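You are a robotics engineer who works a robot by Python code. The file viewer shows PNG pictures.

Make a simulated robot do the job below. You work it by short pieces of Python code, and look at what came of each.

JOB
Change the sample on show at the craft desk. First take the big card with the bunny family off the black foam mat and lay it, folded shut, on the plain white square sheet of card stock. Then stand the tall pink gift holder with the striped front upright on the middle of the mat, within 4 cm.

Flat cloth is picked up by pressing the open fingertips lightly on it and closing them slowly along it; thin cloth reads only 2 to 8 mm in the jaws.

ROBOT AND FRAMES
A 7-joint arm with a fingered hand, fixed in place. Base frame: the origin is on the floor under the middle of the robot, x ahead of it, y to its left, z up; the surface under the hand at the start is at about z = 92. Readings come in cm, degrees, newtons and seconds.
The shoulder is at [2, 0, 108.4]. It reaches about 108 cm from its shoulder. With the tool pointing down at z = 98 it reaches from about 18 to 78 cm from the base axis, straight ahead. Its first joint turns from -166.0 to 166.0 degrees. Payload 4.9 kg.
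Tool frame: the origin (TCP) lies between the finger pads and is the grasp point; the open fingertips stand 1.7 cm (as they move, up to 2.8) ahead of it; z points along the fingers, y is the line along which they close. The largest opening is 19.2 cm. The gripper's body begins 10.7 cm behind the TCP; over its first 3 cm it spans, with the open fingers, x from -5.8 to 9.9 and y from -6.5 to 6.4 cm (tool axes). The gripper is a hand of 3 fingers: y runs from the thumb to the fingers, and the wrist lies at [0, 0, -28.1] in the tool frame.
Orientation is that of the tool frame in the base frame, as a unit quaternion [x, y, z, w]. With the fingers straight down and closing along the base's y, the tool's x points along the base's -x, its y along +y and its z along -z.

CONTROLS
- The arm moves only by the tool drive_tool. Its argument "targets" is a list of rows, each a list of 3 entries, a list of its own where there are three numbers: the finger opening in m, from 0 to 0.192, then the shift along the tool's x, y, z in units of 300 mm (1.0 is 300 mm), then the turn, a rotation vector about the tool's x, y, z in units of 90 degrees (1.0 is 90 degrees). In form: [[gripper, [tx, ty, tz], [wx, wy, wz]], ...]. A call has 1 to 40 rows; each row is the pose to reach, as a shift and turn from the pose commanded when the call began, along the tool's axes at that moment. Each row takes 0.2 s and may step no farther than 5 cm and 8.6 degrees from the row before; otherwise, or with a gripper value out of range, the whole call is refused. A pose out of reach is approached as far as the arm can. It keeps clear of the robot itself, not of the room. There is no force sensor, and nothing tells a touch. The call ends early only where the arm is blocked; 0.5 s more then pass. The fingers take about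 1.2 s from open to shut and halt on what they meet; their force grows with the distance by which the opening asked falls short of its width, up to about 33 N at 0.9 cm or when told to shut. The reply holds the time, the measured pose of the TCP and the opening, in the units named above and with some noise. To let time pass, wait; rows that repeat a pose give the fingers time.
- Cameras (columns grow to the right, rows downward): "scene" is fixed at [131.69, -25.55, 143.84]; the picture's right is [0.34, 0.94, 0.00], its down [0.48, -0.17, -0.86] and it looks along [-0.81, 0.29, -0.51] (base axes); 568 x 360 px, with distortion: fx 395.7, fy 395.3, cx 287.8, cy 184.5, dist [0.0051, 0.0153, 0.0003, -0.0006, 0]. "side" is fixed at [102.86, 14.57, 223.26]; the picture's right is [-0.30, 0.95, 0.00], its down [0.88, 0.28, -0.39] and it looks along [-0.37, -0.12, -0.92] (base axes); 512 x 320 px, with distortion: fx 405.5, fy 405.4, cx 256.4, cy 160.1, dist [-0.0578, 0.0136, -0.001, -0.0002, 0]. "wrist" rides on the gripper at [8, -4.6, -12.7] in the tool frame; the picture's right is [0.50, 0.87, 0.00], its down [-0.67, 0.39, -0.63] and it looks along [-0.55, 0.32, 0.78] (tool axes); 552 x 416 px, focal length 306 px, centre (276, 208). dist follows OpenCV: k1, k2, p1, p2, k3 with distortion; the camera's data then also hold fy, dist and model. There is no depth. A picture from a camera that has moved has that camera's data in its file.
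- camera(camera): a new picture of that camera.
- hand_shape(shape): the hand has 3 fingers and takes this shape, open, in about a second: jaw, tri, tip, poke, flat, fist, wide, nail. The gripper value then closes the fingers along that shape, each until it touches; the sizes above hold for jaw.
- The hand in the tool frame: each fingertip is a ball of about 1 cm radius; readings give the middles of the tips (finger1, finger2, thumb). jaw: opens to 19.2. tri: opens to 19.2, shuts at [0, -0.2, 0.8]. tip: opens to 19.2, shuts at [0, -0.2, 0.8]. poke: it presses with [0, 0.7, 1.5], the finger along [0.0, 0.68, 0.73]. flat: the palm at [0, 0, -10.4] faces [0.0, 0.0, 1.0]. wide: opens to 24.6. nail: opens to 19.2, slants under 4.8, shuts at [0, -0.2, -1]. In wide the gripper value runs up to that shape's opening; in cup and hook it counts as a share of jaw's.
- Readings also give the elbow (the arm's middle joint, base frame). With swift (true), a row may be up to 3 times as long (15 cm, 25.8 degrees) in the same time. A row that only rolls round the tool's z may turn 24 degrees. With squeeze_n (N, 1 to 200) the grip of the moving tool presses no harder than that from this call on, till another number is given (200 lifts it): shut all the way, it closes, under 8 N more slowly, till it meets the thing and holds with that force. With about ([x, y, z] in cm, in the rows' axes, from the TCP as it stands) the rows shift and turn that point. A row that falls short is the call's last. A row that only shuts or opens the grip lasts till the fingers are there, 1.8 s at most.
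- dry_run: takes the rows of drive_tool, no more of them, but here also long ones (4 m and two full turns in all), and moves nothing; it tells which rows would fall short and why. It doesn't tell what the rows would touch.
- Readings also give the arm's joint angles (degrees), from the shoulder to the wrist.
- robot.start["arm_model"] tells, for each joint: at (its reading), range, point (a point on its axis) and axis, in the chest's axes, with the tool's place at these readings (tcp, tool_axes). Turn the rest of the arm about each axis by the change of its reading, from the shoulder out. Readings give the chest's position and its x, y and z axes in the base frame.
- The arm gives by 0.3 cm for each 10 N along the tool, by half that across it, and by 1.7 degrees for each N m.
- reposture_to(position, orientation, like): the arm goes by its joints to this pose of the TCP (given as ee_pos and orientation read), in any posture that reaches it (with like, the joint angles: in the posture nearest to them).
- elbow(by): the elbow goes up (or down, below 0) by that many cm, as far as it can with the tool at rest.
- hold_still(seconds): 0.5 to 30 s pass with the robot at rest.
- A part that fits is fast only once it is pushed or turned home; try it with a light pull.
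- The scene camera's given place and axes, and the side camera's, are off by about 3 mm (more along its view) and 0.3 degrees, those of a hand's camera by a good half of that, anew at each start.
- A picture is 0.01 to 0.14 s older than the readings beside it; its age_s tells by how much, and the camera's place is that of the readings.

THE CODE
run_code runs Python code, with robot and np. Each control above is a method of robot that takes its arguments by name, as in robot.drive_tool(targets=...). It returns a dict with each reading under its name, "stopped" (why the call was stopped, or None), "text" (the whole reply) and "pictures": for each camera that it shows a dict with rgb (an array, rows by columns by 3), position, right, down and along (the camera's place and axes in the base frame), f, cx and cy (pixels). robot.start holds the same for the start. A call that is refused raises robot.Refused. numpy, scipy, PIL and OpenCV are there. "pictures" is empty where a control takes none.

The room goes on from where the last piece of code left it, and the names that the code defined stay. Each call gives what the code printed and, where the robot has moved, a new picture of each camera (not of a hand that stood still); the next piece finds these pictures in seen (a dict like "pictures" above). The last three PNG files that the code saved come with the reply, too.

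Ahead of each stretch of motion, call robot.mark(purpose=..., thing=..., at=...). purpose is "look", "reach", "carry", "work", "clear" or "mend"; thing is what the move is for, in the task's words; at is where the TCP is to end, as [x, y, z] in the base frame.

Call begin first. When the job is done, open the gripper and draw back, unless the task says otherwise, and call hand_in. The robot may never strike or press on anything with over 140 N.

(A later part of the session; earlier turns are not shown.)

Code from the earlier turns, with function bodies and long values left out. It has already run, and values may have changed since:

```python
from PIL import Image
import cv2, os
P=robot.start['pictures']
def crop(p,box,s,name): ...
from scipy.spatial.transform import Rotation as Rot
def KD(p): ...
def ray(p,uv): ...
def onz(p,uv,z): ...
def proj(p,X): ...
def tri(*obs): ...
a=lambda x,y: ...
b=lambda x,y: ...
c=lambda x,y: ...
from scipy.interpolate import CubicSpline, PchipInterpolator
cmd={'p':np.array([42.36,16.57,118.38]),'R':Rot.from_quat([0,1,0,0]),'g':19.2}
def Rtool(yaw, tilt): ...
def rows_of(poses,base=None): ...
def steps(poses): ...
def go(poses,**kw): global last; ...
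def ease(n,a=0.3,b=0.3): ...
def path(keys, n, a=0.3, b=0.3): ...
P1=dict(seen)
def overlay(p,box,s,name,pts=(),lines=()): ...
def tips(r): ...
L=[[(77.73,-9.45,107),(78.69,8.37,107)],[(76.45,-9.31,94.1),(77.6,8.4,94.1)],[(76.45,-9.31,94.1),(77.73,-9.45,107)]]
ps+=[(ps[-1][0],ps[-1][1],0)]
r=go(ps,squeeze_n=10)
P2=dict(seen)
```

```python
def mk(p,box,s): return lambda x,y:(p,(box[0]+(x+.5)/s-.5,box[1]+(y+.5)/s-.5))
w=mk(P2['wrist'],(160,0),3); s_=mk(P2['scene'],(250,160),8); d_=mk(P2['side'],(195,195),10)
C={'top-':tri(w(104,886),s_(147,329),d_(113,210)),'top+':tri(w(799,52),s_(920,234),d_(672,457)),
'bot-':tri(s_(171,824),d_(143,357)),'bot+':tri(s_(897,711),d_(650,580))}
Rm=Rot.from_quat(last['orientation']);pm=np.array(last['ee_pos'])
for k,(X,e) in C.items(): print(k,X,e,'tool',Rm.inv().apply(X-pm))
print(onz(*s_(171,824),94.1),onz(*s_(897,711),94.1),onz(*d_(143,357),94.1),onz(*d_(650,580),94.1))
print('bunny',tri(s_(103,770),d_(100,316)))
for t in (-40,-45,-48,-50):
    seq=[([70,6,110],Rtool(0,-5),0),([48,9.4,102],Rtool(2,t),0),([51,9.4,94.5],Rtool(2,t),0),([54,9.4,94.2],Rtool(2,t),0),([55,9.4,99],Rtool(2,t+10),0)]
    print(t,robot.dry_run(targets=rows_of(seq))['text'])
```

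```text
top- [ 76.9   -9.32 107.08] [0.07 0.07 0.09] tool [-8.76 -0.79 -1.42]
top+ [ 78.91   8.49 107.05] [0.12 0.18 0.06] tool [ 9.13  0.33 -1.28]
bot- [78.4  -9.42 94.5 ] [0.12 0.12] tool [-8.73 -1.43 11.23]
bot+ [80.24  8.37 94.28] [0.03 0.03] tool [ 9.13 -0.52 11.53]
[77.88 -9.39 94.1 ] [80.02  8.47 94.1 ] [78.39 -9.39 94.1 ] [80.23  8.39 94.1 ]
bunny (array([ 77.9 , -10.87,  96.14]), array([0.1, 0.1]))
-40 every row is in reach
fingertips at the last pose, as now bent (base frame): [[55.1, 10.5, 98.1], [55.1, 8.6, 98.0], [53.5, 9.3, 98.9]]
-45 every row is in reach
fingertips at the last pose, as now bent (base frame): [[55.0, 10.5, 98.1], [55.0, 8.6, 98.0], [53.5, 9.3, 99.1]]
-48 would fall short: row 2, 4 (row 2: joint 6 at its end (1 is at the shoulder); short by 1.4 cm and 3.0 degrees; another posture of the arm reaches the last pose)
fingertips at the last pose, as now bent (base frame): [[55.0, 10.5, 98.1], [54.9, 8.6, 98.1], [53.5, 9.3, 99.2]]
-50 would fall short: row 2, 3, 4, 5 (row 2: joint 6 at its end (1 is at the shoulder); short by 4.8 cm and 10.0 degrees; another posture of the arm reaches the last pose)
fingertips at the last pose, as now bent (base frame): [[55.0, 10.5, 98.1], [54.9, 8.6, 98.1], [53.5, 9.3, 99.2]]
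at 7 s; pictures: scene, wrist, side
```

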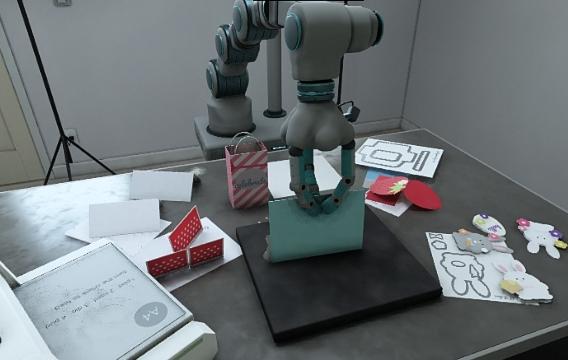

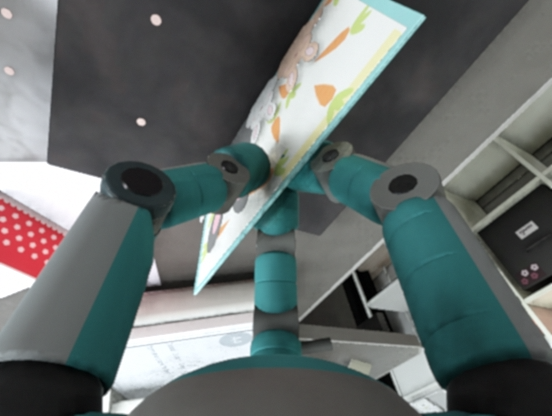

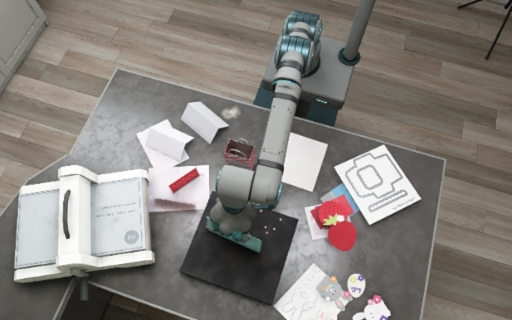

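```python
def Rt(yaw,tilt,roll=0): return Rtool(yaw,tilt)*Rot.from_euler('z',roll,degrees=True)
def path(keys,n,a=0.3,b=0.3):
    # keys: (s, x,y,z, yaw, tilt, roll, opening)
    k=np.array(keys,float); f=PchipInterpolator(k[:,0],k[:,1:])
    return [(v[:3],Rt(*v[3:6]),v[6]) for v in f(ease(n,a,b))]
cardT=np.array([[-8.76,-0.79,-1.42],[9.13,0.33,-1.28],[9.13,-0.52,11.5],[-8.73,-1.43,11.35],[-10.3,-1.5,9.6]])
yawS=-2.1
uS=np.array([np.cos(np.radians(yawS)),np.sin(np.radians(yawS)),0]); vS=np.array([-uS[1],uS[0],0]); ez=np.array([0,0,1.])
cS=np.array([44.61,9.43,92.0])
B=cS-6.6*uS+0.3*vS
Rl=Rt(yawS,-44,-3.2)
pl=B+1.3*ez-Rl.apply(cardT[2:4].mean(0))
print(pl, Rl.apply(cardT)+pl)
ps=path([(0,*cmd['p'],-3,10,0,0),(0.11,77.8,0.1,109.2,-3,9.5,0,0),(0.45,67,9.5,110.5,-2.5,-9,-1.5,0),(0.78,53.5,10.1,105.8,yawS,-34,-3,0),(1,*pl,yawS,-44,-3.2,0)],22,0.25,0.3)
print(steps(ps))
for p,R,g in ps:
    c=R.apply(cardT)+p; print(p,'minx',c[:,0].min().round(1),'miny',c[:,1].min().round(1),'minz',c[:,2].min().round(1))
dr=robot.dry_run(targets=rows_of(ps))['text'];print(dr)
if dr.startswith('every') and steps(ps)[1]<8.5:
    robot.mark(purpose='carry',thing='big card with the bunny family',at=[float(x) for x in pl])
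    r=go(ps)
```

```text
[ 46.66   9.51 100.83] [[ 47.11   0.7  102.06]
 [ 47.75  18.61 101.88]
 [ 38.27  18.91  93.28]
 [ 37.78   1.03  93.32]
 [ 38.95  -0.58  94.57]]
(np.float64(3.033609002244969), np.float64(4.771166044767246))
[ 78.35  -0.49 106.16] minx 76.9 miny -10.8 minz 94.7
[ 78.29  -0.43 107.08] minx 76.8 miny -10.7 minz 95.6
[ 78.1   -0.22 108.38] minx 76.6 miny -10.5 minz 97.0
[ 77.74   0.16 109.25] minx 76.3 miny -10.1 minz 97.8
[ 76.88   1.21 109.63] minx 75.5 miny -9.1 minz 98.2
[ 75.37   3.03 109.95] minx 74.0 miny -7.2 minz 98.5
[ 73.42   5.19 110.2 ] minx 71.9 miny -5.1 minz 98.7
[ 71.21   7.26 110.37] minx 69.1 miny -3.0 minz 98.9
[ 68.95   8.84 110.47] minx 66.2 miny -1.4 minz 99.1
[ 66.81   9.52 110.5 ] minx 63.4 miny -0.7 minz 99.3
[ 64.62   9.69 110.23] minx 60.5 miny -0.5 minz 99.2
[ 62.23   9.84 109.6 ] minx 57.3 miny -0.3 minz 98.9
[ 59.76   9.96 108.7 ] minx 54.1 miny -0.2 minz 98.4
[ 57.31  10.04 107.65] minx 50.9 miny -0.1 minz 97.9
[ 55.01  10.09 106.55] minx 47.9 miny -0.1 minz 97.3
[ 52.95  10.1  105.51] minx 45.3 miny -0.0 minz 96.6
[ 51.12  10.03 104.42] minx 43.1 miny -0.1 minz 95.9
[ 49.55   9.9  103.3 ] minx 41.2 miny -0.2 minz 95.2
[ 48.29   9.75 102.3 ] minx 39.7 miny -0.3 minz 94.4
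[ 47.38   9.62 101.51] minx 38.6 miny -0.5 minz 93.8
[ 46.84   9.54 101.  ] minx 38.0 miny -0.6 minz 93.4
[ 46.66   9.51 100.83] minx 37.8 miny -0.6 minz 93.3
every row is in reach
fingertips at the last pose, as now bent (base frame): [[46.6, 10.7, 100.0], [46.5, 8.8, 99.9], [45.2, 9.5, 101.2]]
time_s: 12.0
ee_pos: [46.35, 9.44, 100.71]
orientation: [0.65, 0.661, -0.253, -0.276]
gripper_width: 0.39
shape: jaw
fingertips: [[0.75, 0.49, 0.66], [-0.77, 0.45, 0.72], [0.01, -1.03, 0.69]]
joint angles: [-13.8, 29.9, 12.8, 69.7, 11.6, 110.1, 12.6]
elbow: [25.59, 6.08, 134.55]
joints allow a turn about the tool's z of: [160.0, -180.0]
chest position: [0.06, -0.04, 108.29]
chest axes: [[1.0, -0.0002, -0.0001], [0.0002, 1.0, 0.0], [0.0001, 0.0, 1.0]]
cmd [ 46.66   9.51 100.83] err [-0.31 -0.07 -0.12] 0.18 stopped None
at 12 s; pictures: scene, wrist, side
```

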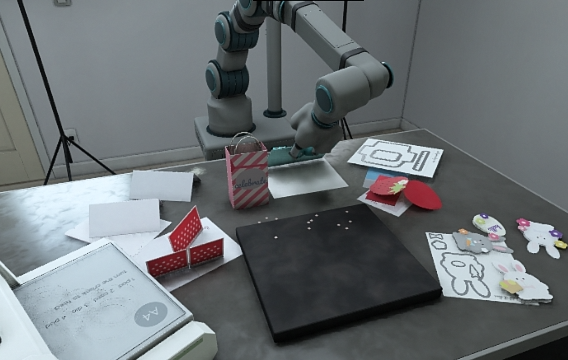

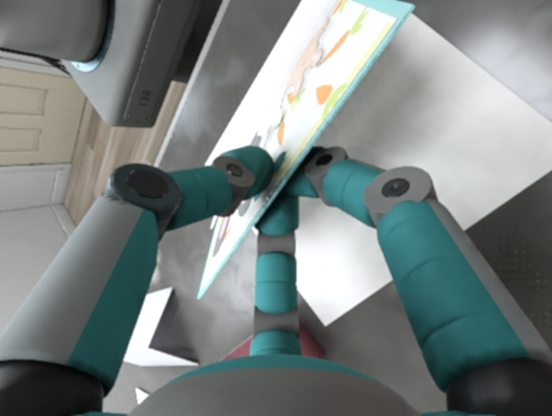

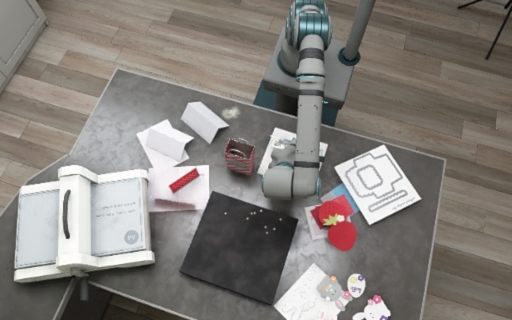

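```python
P3=dict(seen)
def cardW(r,T): return Rot.from_quat(r['orientation']).apply(T)+np.array(r['ee_pos'])
cw=cardW(last,cardT); print(cw)
sheet=[(53.74,-1.03,92),(54.47,19.03,92),(35.46,19.85,92),(34.77,-0.14,92),(53.74,-1.03,92)]
L=[list(cw[[0,1,2,3,0]])]
overlay(P3['wrist'],(160,0,450,330),3,'a.png',tips(last),L)
overlay(P3['scene'],(235,120,365,210),8,'b.png',tips(last),L+[sheet])
overlay(P3['side'],(245,115,345,205),10,'c.png',tips(last),L+[sheet])
```

```text
[[ 46.79   0.63 101.96]
 [ 47.46  18.54 101.73]
 [ 37.97  18.83  93.12]
 [ 37.46   0.95  93.22]
 [ 38.63  -0.66  94.47]]
at 12 s; pictures: a.png, b.png, c.png
```

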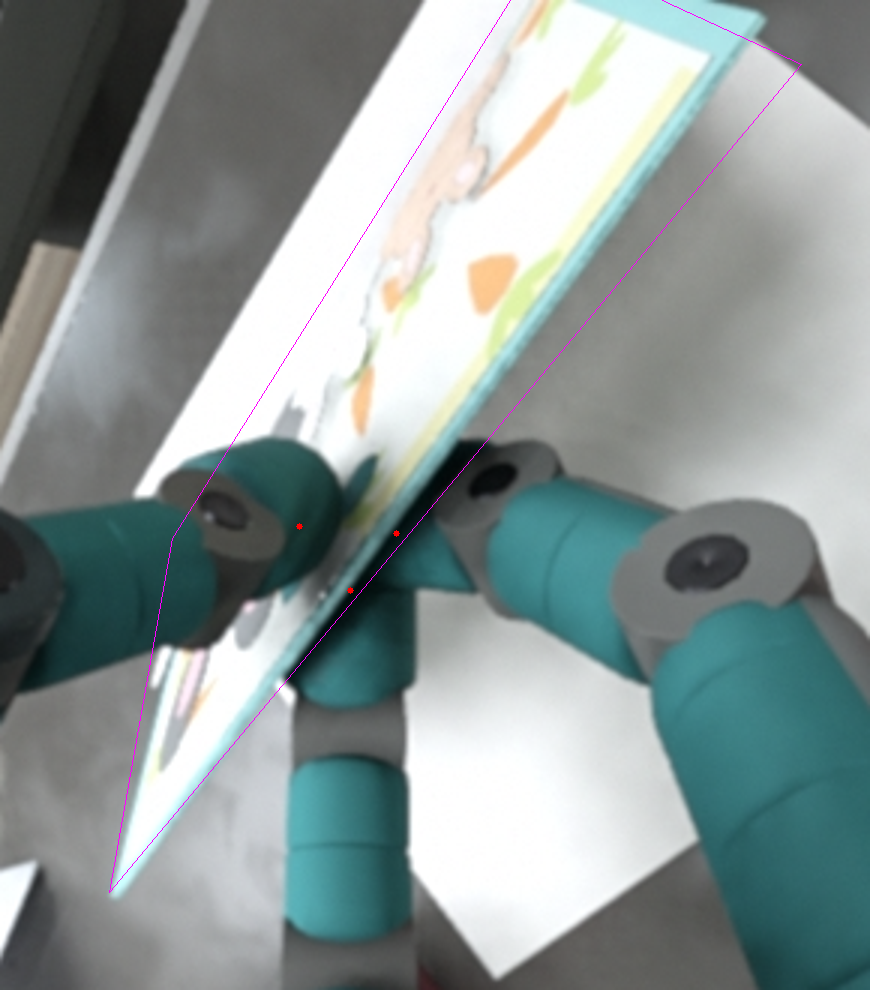

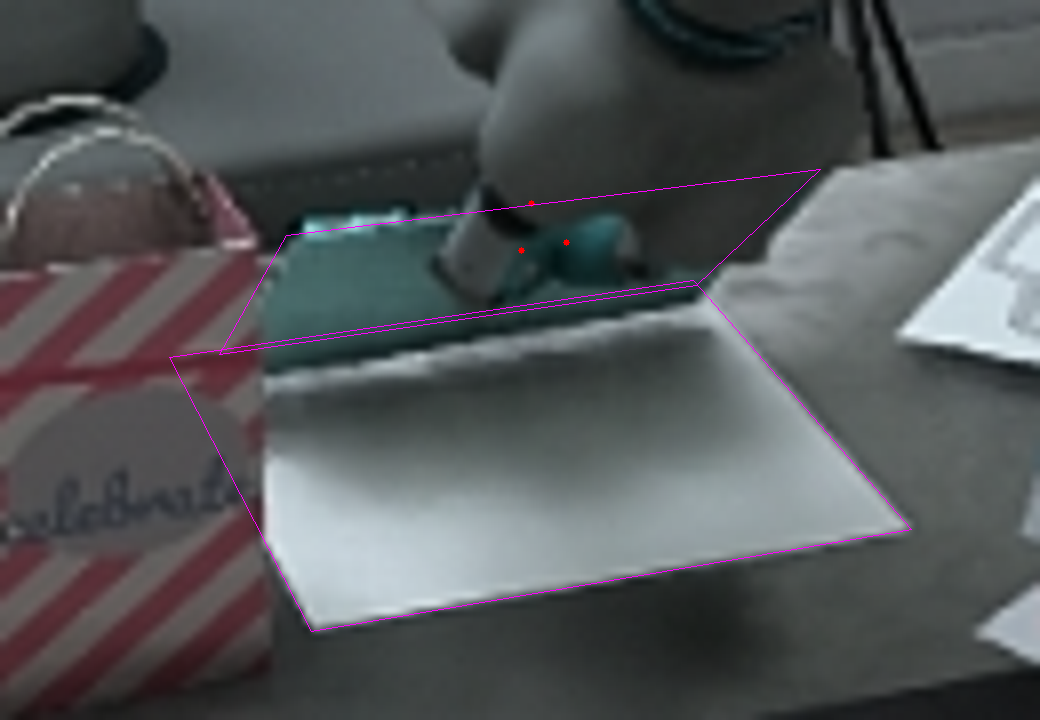

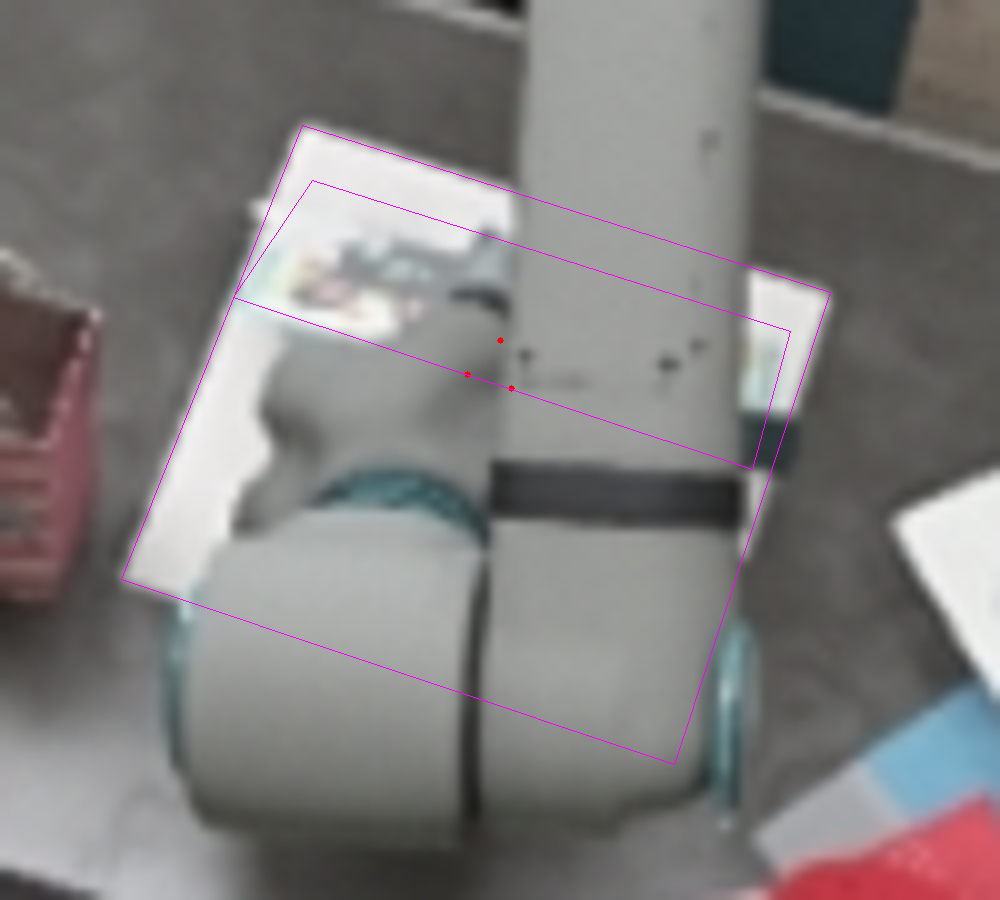

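```python
from scipy.optimize import least_squares
w=mk(P3['wrist'],(160,0),3); s_=mk(P3['scene'],(235,120),8); d_=mk(P3['side'],(245,115),10)
model=np.array([[-8.95,0,0],[8.95,0,0],[8.95,0,12.8],[-8.95,0,12.8]])
Rm=Rot.from_quat(last['orientation']);pm=np.array(last['ee_pos'])
def cardfit(x): return Rot.from_rotvec(x[3:],degrees=True).apply(model)+x[:3]
def lined(p,uv,A,B_):
    a_,b_=proj(p,[A,B_]); d=(b_-a_)/np.linalg.norm(b_-a_); q=np.array(uv)-a_; return d[0]*q[1]-d[1]*q[0]
def res(x):
    c=Rm.apply(cardfit(x))+pm; o=[]
    for i,(p,uv) in [(0,w(114,897)),(1,w(766,19)),(0,s_(302,217)),(2,s_(700,302))]:
        o+=list((proj(p,c[i])[0]-uv)*(0.5 if p is P3['wrist'] else 1))
    o.append(lined(*s_(265,384),c[2],c[3]))
    o.append(0.5*lined(*w(700,0),c[1],c[2]))
    o.append(0.5*lined(*w(160,660),c[0],c[3]))
    o.append(0.3*lined(*w(520,10),c[2],c[3]))
    return np.array(o)
f=least_squares(res,[0.2,-0.3,-1.35,0,0,0]); print(f.x,f.fun)
cT=cardfit(f.x); print(cT); print(Rm.apply(cT)+pm)
cw=Rm.apply(cT)+pm
L=[list(cw[[0,1,2,3,0]])]
overlay(P3['wrist'],(160,0,450,330),3,'a.png',tips(last),L)
overlay(P3['scene'],(235,120,365,210),8,'b.png',tips(last),L)
```

```text
[ 0.33 -0.53 -1.39 -1.   -1.53  1.73] [-0.89 -0.11  0.25 -0.5  -1.22  1.79 -0.72 -0.27 -1.86  0.16 -1.19  0.77]
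[[-8.61 -0.8  -1.63]
 [ 9.28 -0.26 -1.16]
 [ 8.93 -0.04 11.64]
 [-8.95 -0.58 11.16]]
[[ 46.92   0.78 102.13]
 [ 46.94  18.68 102.06]
 [ 38.22  18.65  92.69]
 [ 38.2    0.75  92.76]]
at 12 s; pictures: a.png, b.png
```

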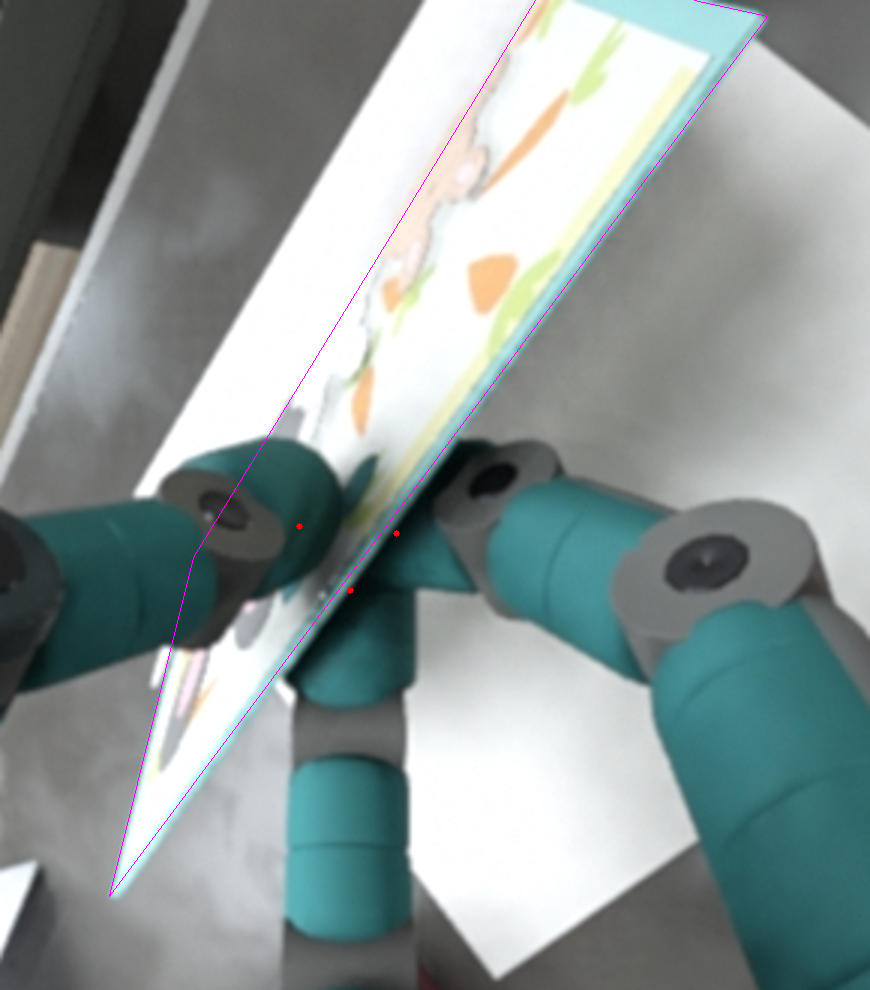

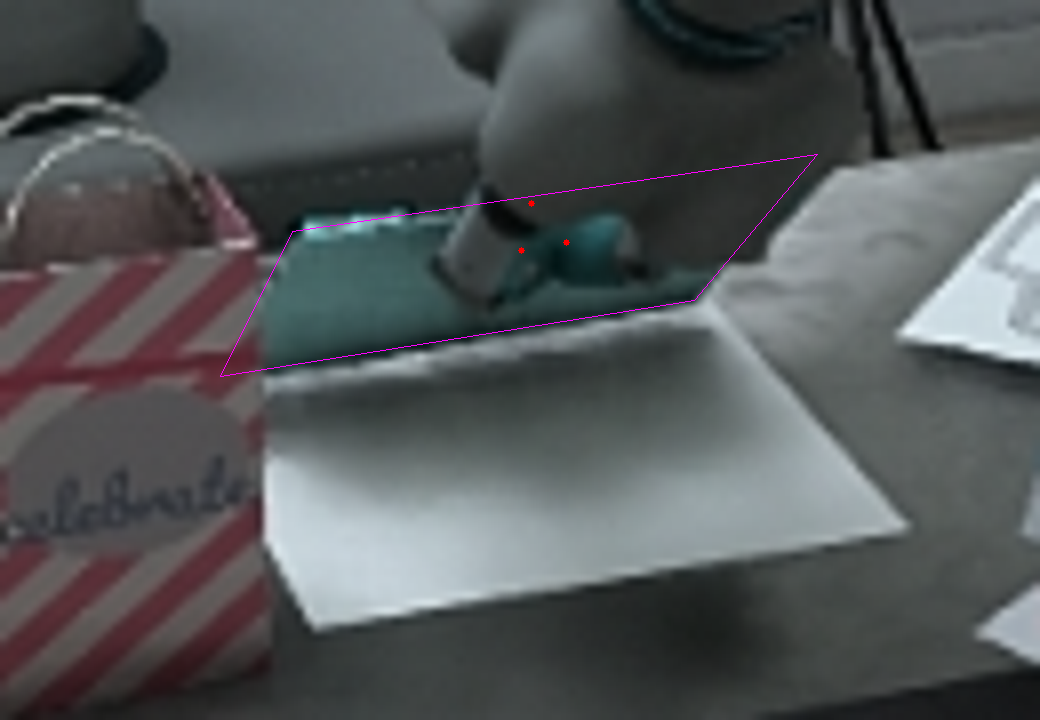

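```python
off=np.array([0.3,0.07,0.1])   # commanded minus measured here
B0=np.array([38.0,9.55,92.05])
def arcpose(th,d,rho,g,tilt=-44,roll=0,yaw=-2.6,Fu=None,Fz=None):
    t=np.radians(th)
    F=B0+uS*(d*np.cos(t)+rho*np.sin(t))+ez*(d*np.sin(t)-rho*np.cos(t))
    if Fu is not None: F=B0+uS*Fu; F[2]=Fz
    r_=1+g/2
    p=F-Rt(yaw,tilt,roll).apply([0,r_/2,0.75])+off
    return [*p,yaw,tilt,roll,g],F
print(tips(last))
ks=[[0,*cmd['p'],yawS,-44,-3.2,0]]
for s,args,kw in [(0.12,(47.0,10.65,0.78,0),dict(roll=-3.2,yaw=-3)),(0.3,(40,10.65,0.78,0),dict(roll=-3.0,yaw=-3)),(0.48,(33,10.75,1.05,1.8),dict(roll=-2.2,yaw=-2.8)),(0.76,(22,11.2,1.1,2.5),dict(roll=-0.8,yaw=-2.4)),(1,(13.5,11.5,1.1,3.0),dict(roll=0,yaw=yawS))]:
    k,F=arcpose(*args,**kw); ks.append([s]+k); print(np.array(k),F)
ps=path(ks,13,0.15,0.25)
gs=[0 if g<0.5 else g for _,_,g in ps]
ps=[(p,R,(0 if g<0.5 else (2.0 if g<2.5 else 3.0))) for p,R,g in ps]
for p,R,g in ps: print(p,g)
dr=robot.dry_run(targets=rows_of(ps))['text'];print(dr,steps(ps))
```

```text
[[ 46.24  10.22  99.92]
 [ 46.18   8.7   99.85]
 [ 45.13   9.44 100.93]]
[ 46.29   9.3  100.29  -3.   -44.    -3.2    0.  ] [45.83  9.26 99.31]
[ 47.11   9.27  99.28  -3.   -44.    -3.     0.  ] [46.65  9.23 98.3 ]
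[ 47.72   9.24  98.32  -2.8  -44.    -2.2    1.8 ] [47.58  9.2  97.02]
[ 48.8    9.22  96.65  -2.4  -44.    -0.8    2.5 ] [48.79  9.15 95.23]
[ 49.35   9.21  95.17  -2.1  -44.     0.     3.  ] [49.43  9.13 93.67]
[ 46.48   9.43 100.69] 0
[ 46.29   9.3  100.31] 0
[46.6   9.28 99.82] 0
[47.1   9.27 99.3 ] 0
[47.41  9.25 98.82] 2.0
[47.71  9.24 98.34] 2.0
[48.06  9.23 97.82] 2.0
[48.44  9.23 97.28] 2.0
[48.76  9.22 96.73] 2.0
[49.01  9.22 96.18] 3.0
[49.21  9.22 95.67] 3.0
[49.32  9.21 95.3 ] 3.0
[49.35  9.21 95.17] 3.0
every row is in reach
fingertips at the last pose, as now bent (base frame): [[49.3, 10.0, 94.3], [49.2, 8.5, 94.3], [48.1, 9.3, 95.4]] (np.float64(0.7232949515881288), np.float64(0.5320901672622523))
at 12 s; pictures: scene, wrist, side
```

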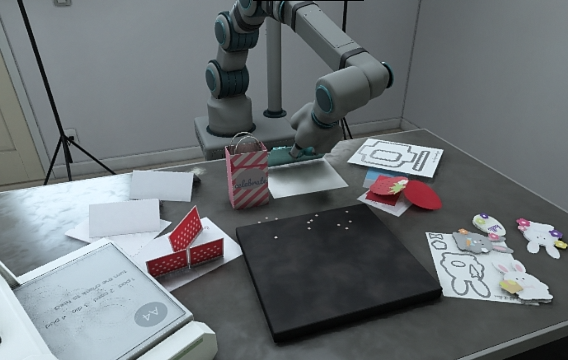

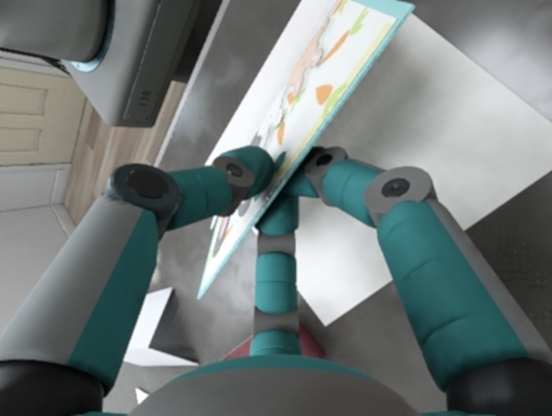

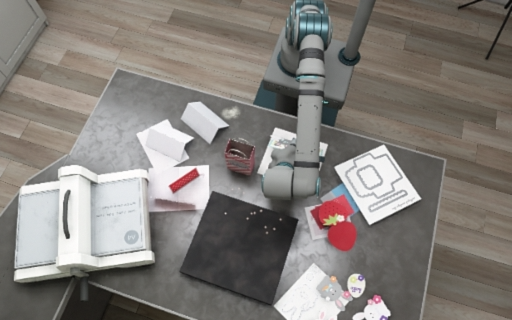

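```python
B0=np.array([38.0,9.9,92.05])
ks=[[0,*cmd['p'],yawS,-44,-3.2,0]]
for s,args,kw in [(0.12,(47.0,10.65,0.78,0),dict(roll=-3.2,yaw=-3)),(0.3,(40,10.65,0.78,0),dict(roll=-3.0,yaw=-3)),(0.48,(33,10.75,1.05,1.8),dict(roll=-2.2,yaw=-2.8)),(0.76,(22,11.2,1.1,2.5),dict(roll=-0.8,yaw=-2.4)),(1,(13.5,11.5,1.1,3.0),dict(roll=0,yaw=yawS))]:
    k,F=arcpose(*args,**kw); ks.append([s]+k)
ps=path(ks,13,0.15,0.25)
ps=[(p,R,(0 if g<0.5 else (2.0 if g<2.5 else 3.0))) for p,R,g in ps]
robot.mark(purpose='carry',thing='big card with the bunny family',at=[float(x) for x in ps[-1][0]])
r=go(ps)
print(tips(r))
P4={k:robot.camera(camera=k)['pictures'][k] for k in ('wrist','scene','side')}
overlay(P4['scene'],(235,120,365,210),8,'b.png',tips(last),[sheet])
overlay(P4['side'],(245,115,345,205),10,'c.png',tips(last),[sheet])
```

```text
time_s: 15.0
ee_pos: [49.38, 9.59, 95.19]
orientation: [0.668, 0.642, -0.261, -0.271]
gripper_width: 2.99
shape: jaw
fingertips: [[2.12, 1.23, 0.85], [-2.06, 1.21, 0.76], [0.05, -2.52, 0.75]]
joint angles: [-13.2, 38.5, 12.9, 63.5, 11.1, 107.9, 14.7]
elbow: [29.24, 6.5, 130.8]
joints allow a turn about the tool's z of: [150.0, -180.0]
chest position: [0.06, -0.04, 108.29]
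chest axes: [[1.0, -0.0002, -0.0001], [0.0002, 1.0, -0.0001], [0.0001, 0.0001, 1.0]]
cmd [49.35  9.56 95.17] err [0.03 0.03 0.02] 0.26 stopped None
[[49.75 11.7  93.72]
 [49.64  7.52 93.8 ]
 [47.05  9.73 96.41]]
at 15 s; pictures: scene, wrist, side, b.png, c.png
```

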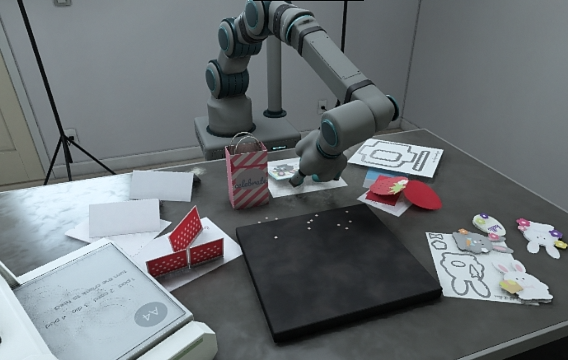

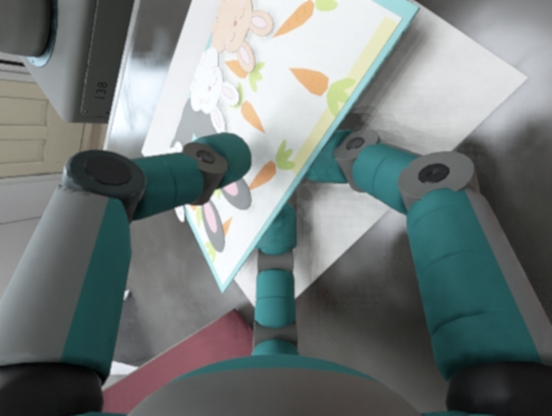

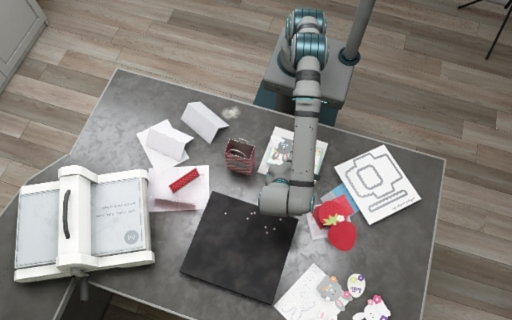

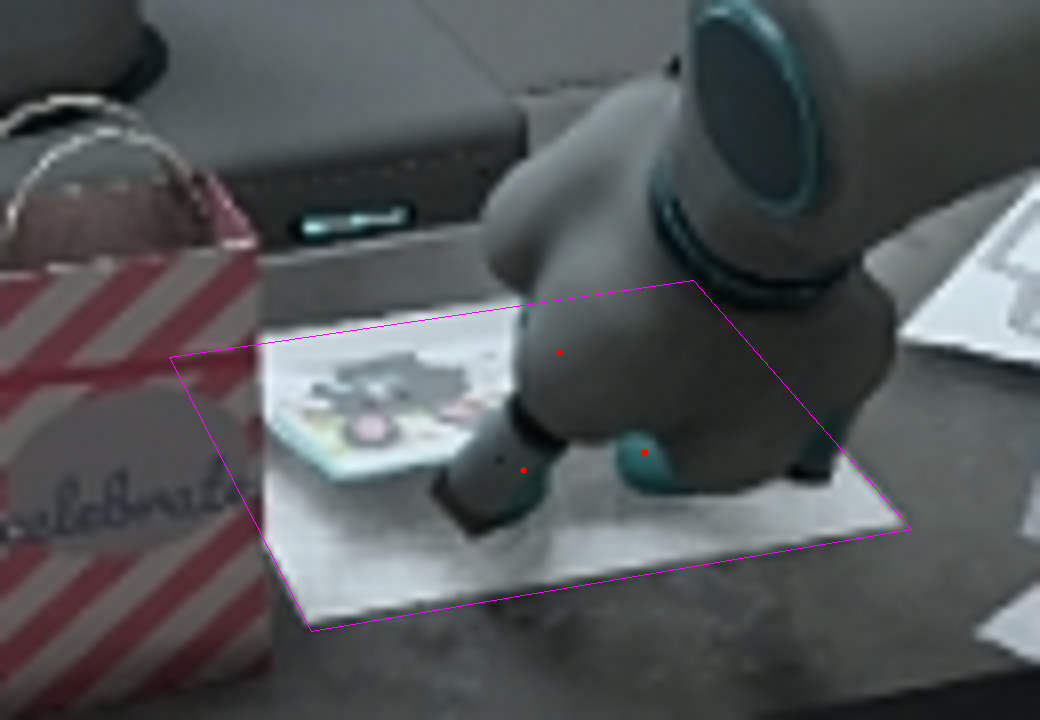

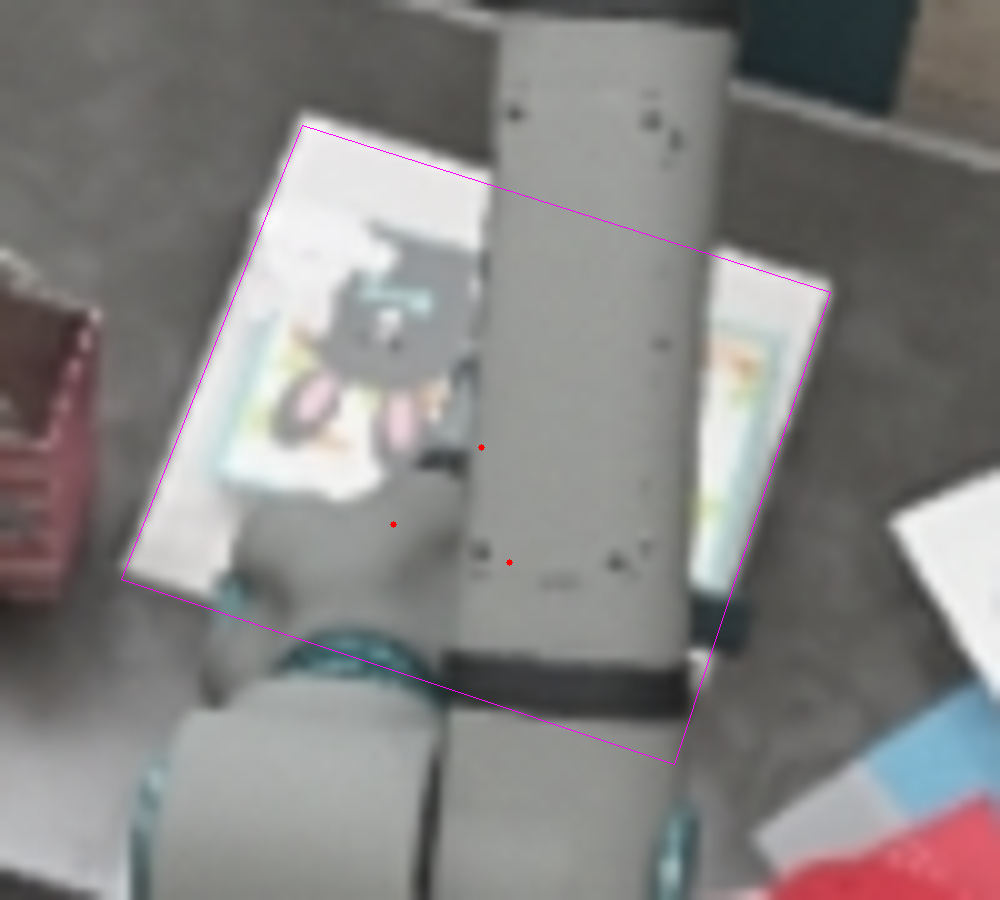

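```python
s_=mk(P4['scene'],(235,120),8); d_=mk(P4['side'],(245,115),10)
print('top-',tri((P4['wrist'],(221.5,292)),s_(335,484),d_(218,483)))
print('top+',onz(P4['wrist'],(419,7),95.0),'bot+',onz(*d_(787,333),92.2))
a2=mk(P['scene'],(215,125),11)
crop(P['side'],(218,130,264,182),18,'a.png')
print('handle front',onz(*a2(370,124),110), 'back',onz(*a2(315,78),110))
for x0,(u,v) in ((55.4,(370,124)),(50.7,(315,78)),(55.4,(380,450))):
    o,d=ray(*a2(u,v)); print(o+d*(x0-o[0])/d[0])
crop(P['wrist'],(0,0,110,80),8,'b.png')
```

```text
top- (array([50.26,  1.13, 95.02]), array([0.29, 0.21, 0.36]))
top+ [50.04 18.84 95.  ] bot+ [37.63 18.76 92.2 ]
handle front [ 55.2   -6.85 110.  ] back [ 52.61  -7.29 110.  ]
[ 55.4   -6.9  110.09]
[ 50.7   -6.84 109.18]
[ 55.4   -7.06 102.98]
at 15 s; pictures: a.png, b.png
```

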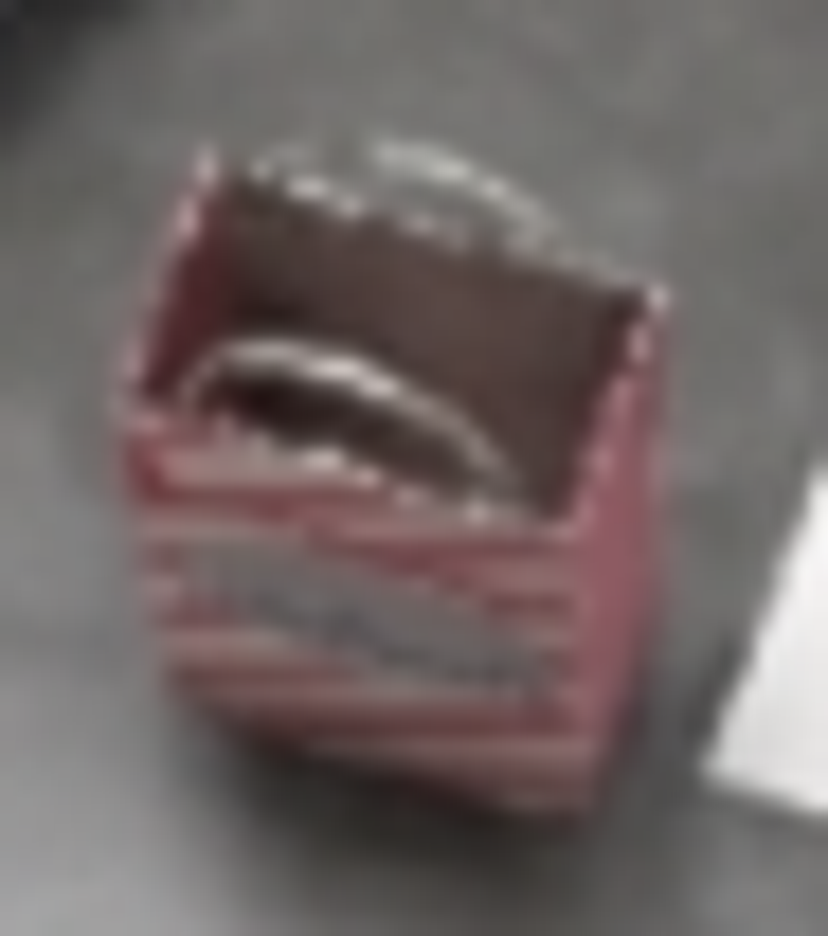

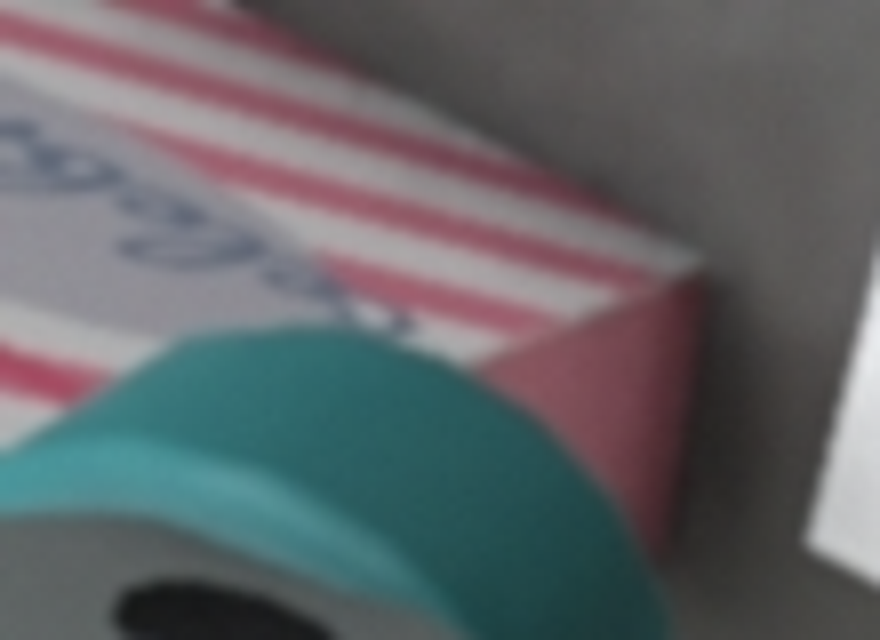

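```python
off=np.array([0,0,0.])
def Fpose(Fx,Fz,g,tilt=-44,yaw=yawS):
    r_=1+g/2
    p=np.array([Fx,9.55,Fz])-Rt(yaw,tilt,0).apply([0,r_/2,0.78])
    return [*p,yaw,tilt,0,g]
k1=Fpose(51.1,93.6,7); k2=Fpose(53.0,93.7,10); k3=Fpose(54.6,96,10,-41)
ks=[[0,*cmd['p'],yawS,-44,0,3.0],[0.27]+k1,[0.5]+k2,[0.68]+k3,[1,54,9.3,104,4,-26,0,10]]
ps=path(ks,14,0.12,0.2)
for p,R,g in ps: print(p,round(g,1),(R.apply([0,(1+g/2)/2,0.78])+p))
dr=robot.dry_run(targets=rows_of(ps))['text'];print(dr,steps(ps))
if dr.startswith('every') and steps(ps)[1]<8.5:
    robot.mark(purpose='clear',thing='big card with the bunny family',at=[float(x) for x in ps[-1][0]])
    r=go(ps)
    P5={k:robot.camera(camera=k)['pictures'][k] for k in ('wrist','scene','side')}
    overlay(P5['scene'],(235,120,365,210),8,'b.png',tips(last),[])
    overlay(P5['side'],(245,115,345,205),10,'c.png',tips(last),[])
```

```text
[49.39  9.57 95.23] 3.6 [49.84  9.55 93.71]
[49.53  9.58 95.38] 4.7 [50.2   9.55 93.65]
[49.76  9.58 95.55] 5.9 [50.65  9.55 93.61]
[50.04  9.59 95.73] 7.1 [51.13  9.55 93.6 ]
[50.43  9.6  95.91] 8.4 [51.76  9.55 93.54]
[50.94  9.61 96.11] 9.6 [52.49  9.55 93.53]
[51.51  9.61 96.44] 10.0 [53.13  9.55 93.8 ]
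[52.23  9.61 97.35] 10.0 [53.89  9.55 94.73]
[52.84  9.61 98.54] 10.0 [54.59  9.55 95.98]
[53.25  9.59 99.73] 10.0 [55.11  9.54 97.25]
[ 53.6    9.52 101.04] 10.0 [55.61  9.51 98.68]
[ 53.86   9.42 102.44] 10.0 [ 56.03   9.48 100.22]
[ 53.98   9.33 103.57] 10.0 [ 56.28   9.47 101.49]
[ 54.    9.3 104. ] 10.0 [ 56.35   9.46 101.98]
every row is in reach
fingertips at the last pose, as now bent (base frame): [[54.6, 11.5, 102.7], [54.9, 7.3, 102.7], [51.4, 9.1, 104.4]] (np.float64(1.4217200252513782), np.float64(4.575470801456696))
time_s: 18.5
ee_pos: [54.15, 9.21, 104.04]
orientation: [0.665, 0.713, -0.164, -0.153]
gripper_width: 9.95
shape: jaw
fingertips: [[5.22, 2.99, 0.81], [-5.16, 2.99, 0.81], [0.01, -6.01, 0.81]]
joint angles: [-14.9, 28.7, 10.2, 64.6, 4.9, 102.0, 10.9]
elbow: [24.17, 6.01, 135.94]
joints allow a turn about the tool's z of: [160.0, -180.0]
chest position: [0.06, -0.04, 108.29]
chest axes: [[1.0, -0.0002, -0.0001], [0.0002, 1.0, -0.0001], [0.0001, 0.0001, 1.0]]
cmd [ 54.    9.3 104. ] err [ 0.15 -0.09  0.04] 0.09 stopped None
at 19 s; pictures: scene, wrist, side, b.png, c.png
```

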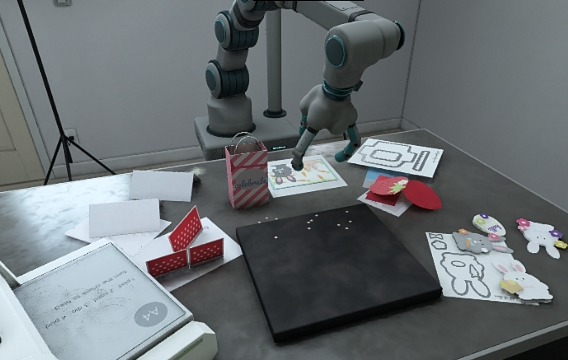

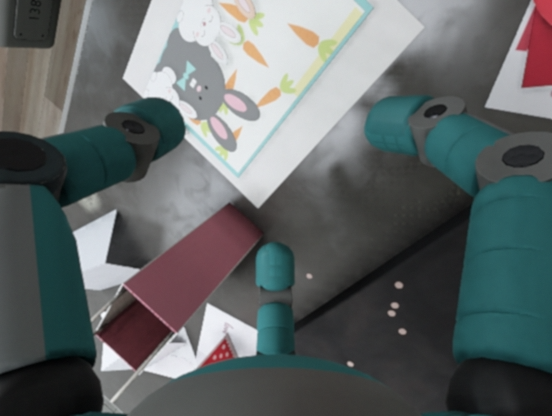

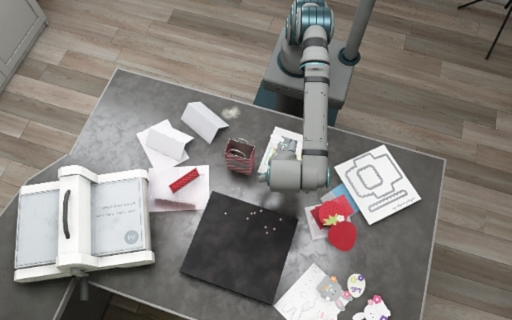

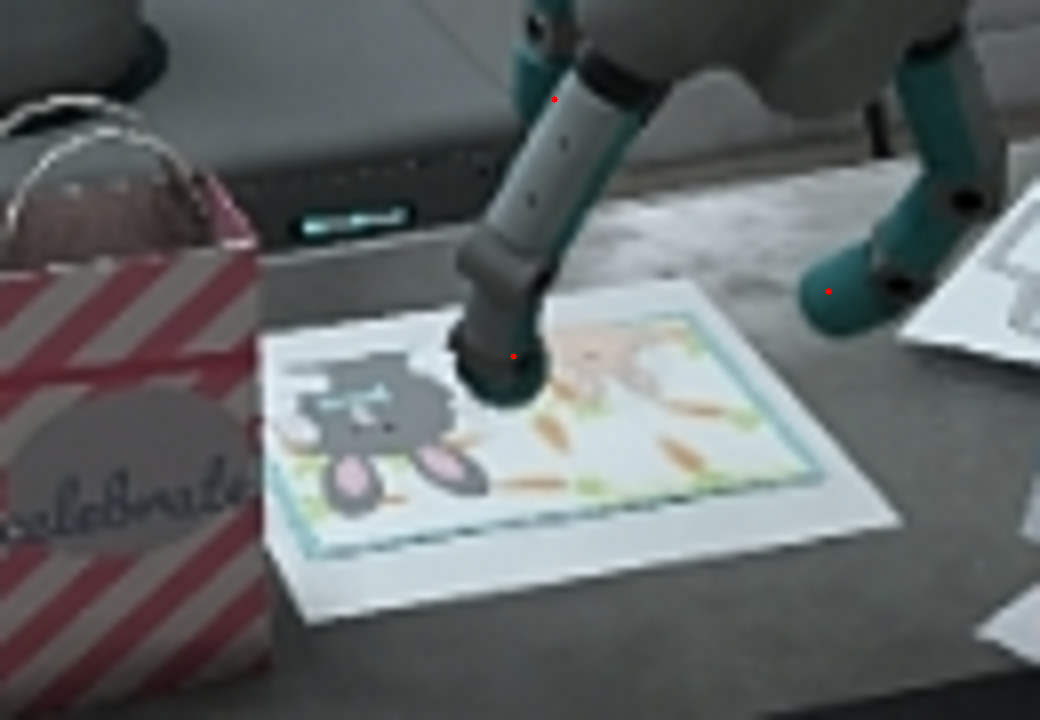

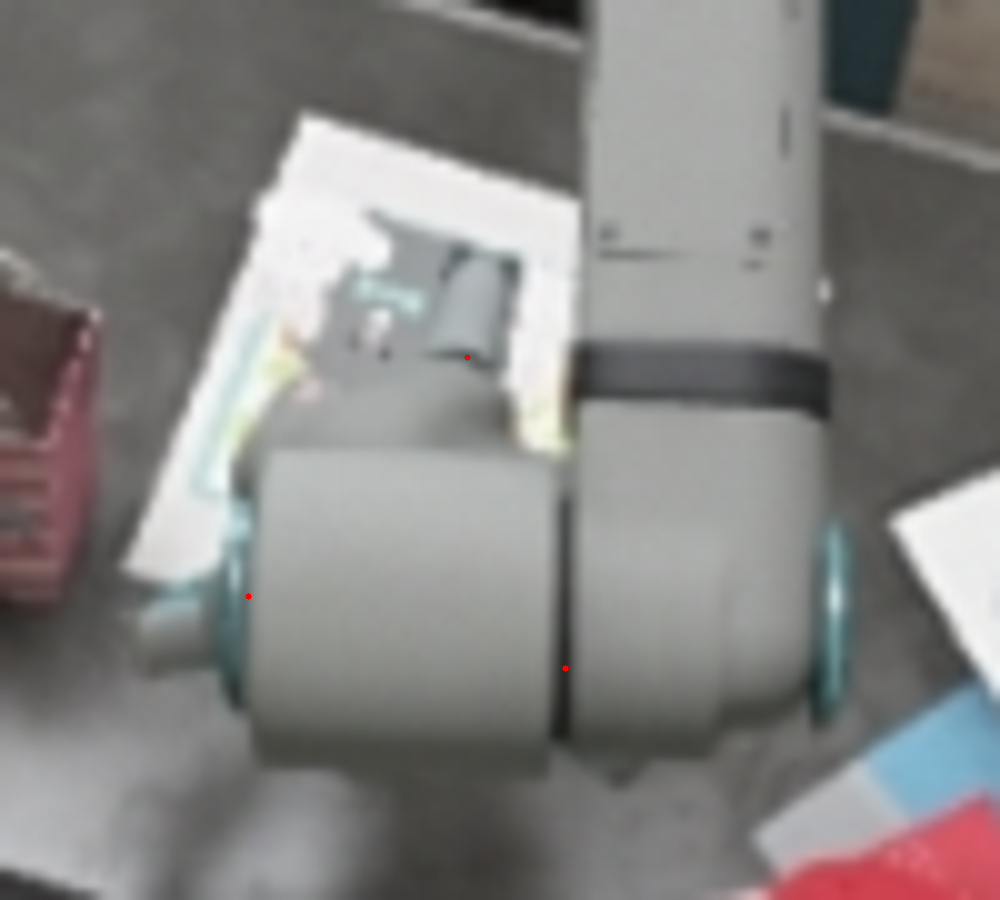

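```python
overlay(P5['wrist'],(70,180,290,416),4,'a.png',[],[[(55.39,-11.14,92),(55.17,-2.84,92),(50.5,-2.9,92),(50.56,-2.78,106.1),(55.34,-2.87,106.1),(55.81,-11.13,106.3),(50.8,-11.28,106.3),(50.56,-2.78,106.1)],[(55.17,-2.84,92),(55.34,-2.87,106.1)]])
overlay(P5['wrist'],(110,0,430,220),3,'b.png')
s_=mk(P5['scene'],(235,120),8); d_=mk(P5['side'],(245,115),10)
print('top-',tri(s_(312,559),d_(192,492),(P5['wrist'],(239.5,177))))
print('bot+',tri(s_(690,311),mk(P4['side'],(245,115),10)(787,333)), onz(*s_(690,311),92.3))
print('top+',tri(s_(828,474),(P5['wrist'],(374,9))))
```

```text
top- (array([49.71,  0.36, 91.91]), array([0.09, 0.12, 0.08]))
bot+ (array([37.49, 18.8 , 91.88]), array([0.04, 0.04])) [38.28 18.47 92.3 ]
top+ (array([50.51, 18.08, 92.09]), array([0.05, 0.05]))
at 19 s; pictures: a.png, b.png
```

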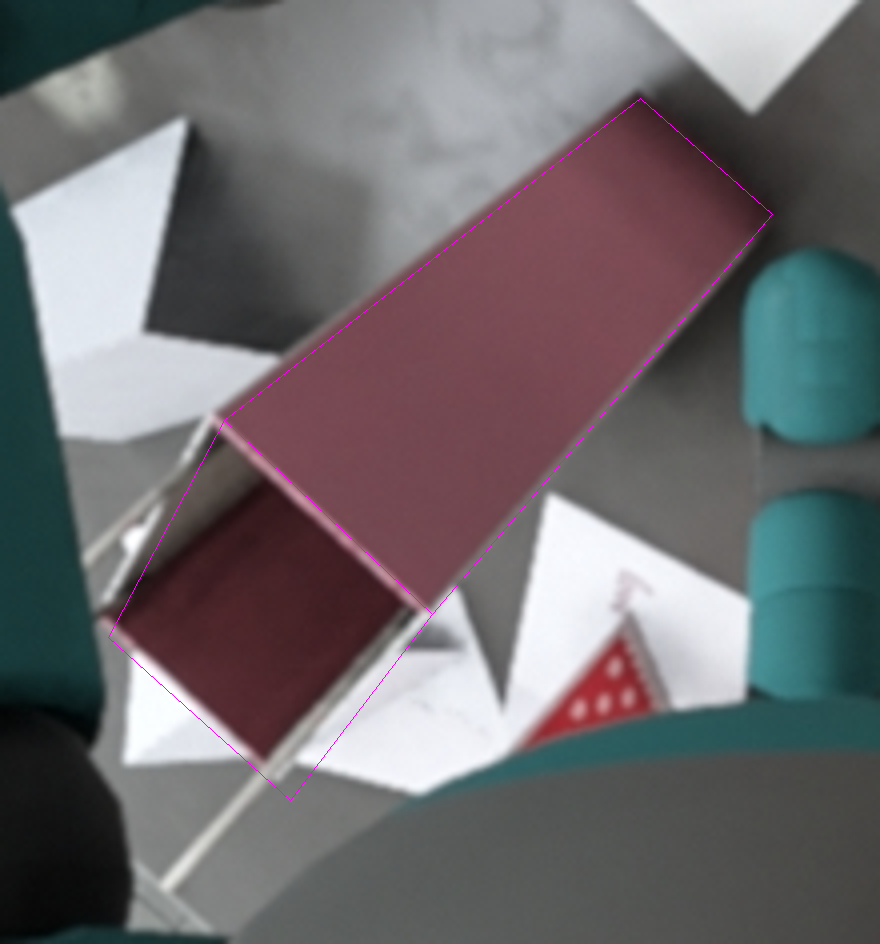

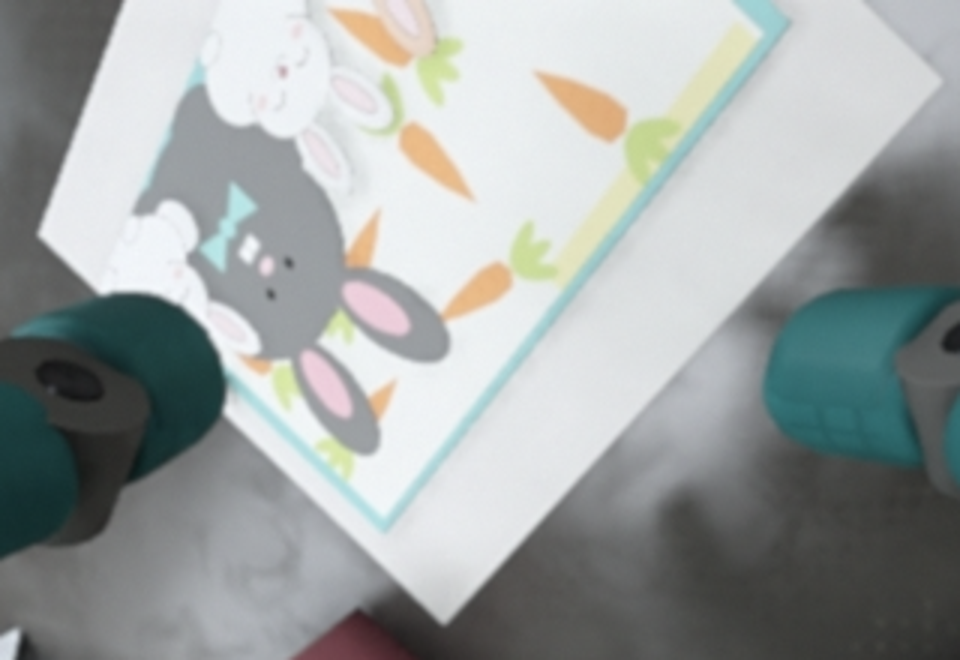

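```python
w=mk(P5['wrist'],(70,180),4); a2=mk(P['scene'],(215,125),11); b2=mk(P['side'],(218,130),18)
T={'back+':tri(w(214,412),a2(512,188),b2(662,288)),'front+':tri(w(428,612),a2(576,277),b2(578,530)),
'back-':tri(w(100,618),a2(108,236),b2(205,155)),'front-':tri(w(270,775),a2(165,335),b2(120,410))}
for k,v in T.items(): print(k,*v)
top=np.array([v[0] for v in T.values()]); cb=top.mean(0); print(cb)
dv=(top[0]+top[1]-top[2]-top[3])/2; du=(top[1]+top[3]-top[0]-top[2])/2
print(dv,du,np.degrees(np.arctan2(-dv[0],dv[1])),np.degrees(np.arctan2(du[1],du[0])))
print('bottom',onz(*w(636,93),92),onz(*w(772,214),92))
matc=np.mean([[65.36,-13.01],[65.85,17.06],[93.03,-13.7],[93.78,16.44]],0);print(matc)
# dry run: pick, place
yb=0.5
Rb=Rt(yb,10,0)*Rot.from_euler('z',-90,degrees=True)
print(Rb.as_matrix())
seq=[([53,-8,114],Rb,10),([53,-8,104.3],Rb,10),([56,-7,109],Rb,10),([78,0.5,109],Rb,10),([79.4,0.5,106.3],Rb,10),([77.5,0.5,115],Rb,10),([70,0.5,120],Rb,10)]
print(robot.dry_run(targets=rows_of(seq))['text'])
```

```text
back+ [ 50.42  -2.8  106.06] [0.09 0.11 0.09]
front+ [ 55.32  -2.83 106.12] [0.05 0.02 0.05]
back- [ 50.43 -11.36 106.18] [0.07 0.08 0.1 ]
front- [ 55.37 -11.24 106.15] [0.21 0.09 0.26]
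[ 52.88  -7.06 106.13]
[-0.03  8.48 -0.08] [4.93 0.05 0.02] 0.20142851826002622 0.5331261294874573
bottom [50.34 -2.89 92.  ] [55.16 -2.84 92.  ]
[79.5  1.7]
[[-0.98 -0.01  0.17]
 [-0.01  1.    0.  ]
 [-0.17  0.   -0.98]]
every row is in reach
fingertips at the last pose, as now bent (base frame): [[65.0, 3.5, 118.3], [75.1, 3.6, 120.1], [70.2, -5.5, 119.2]]
at 19 s; pictures: scene, wrist, side
```

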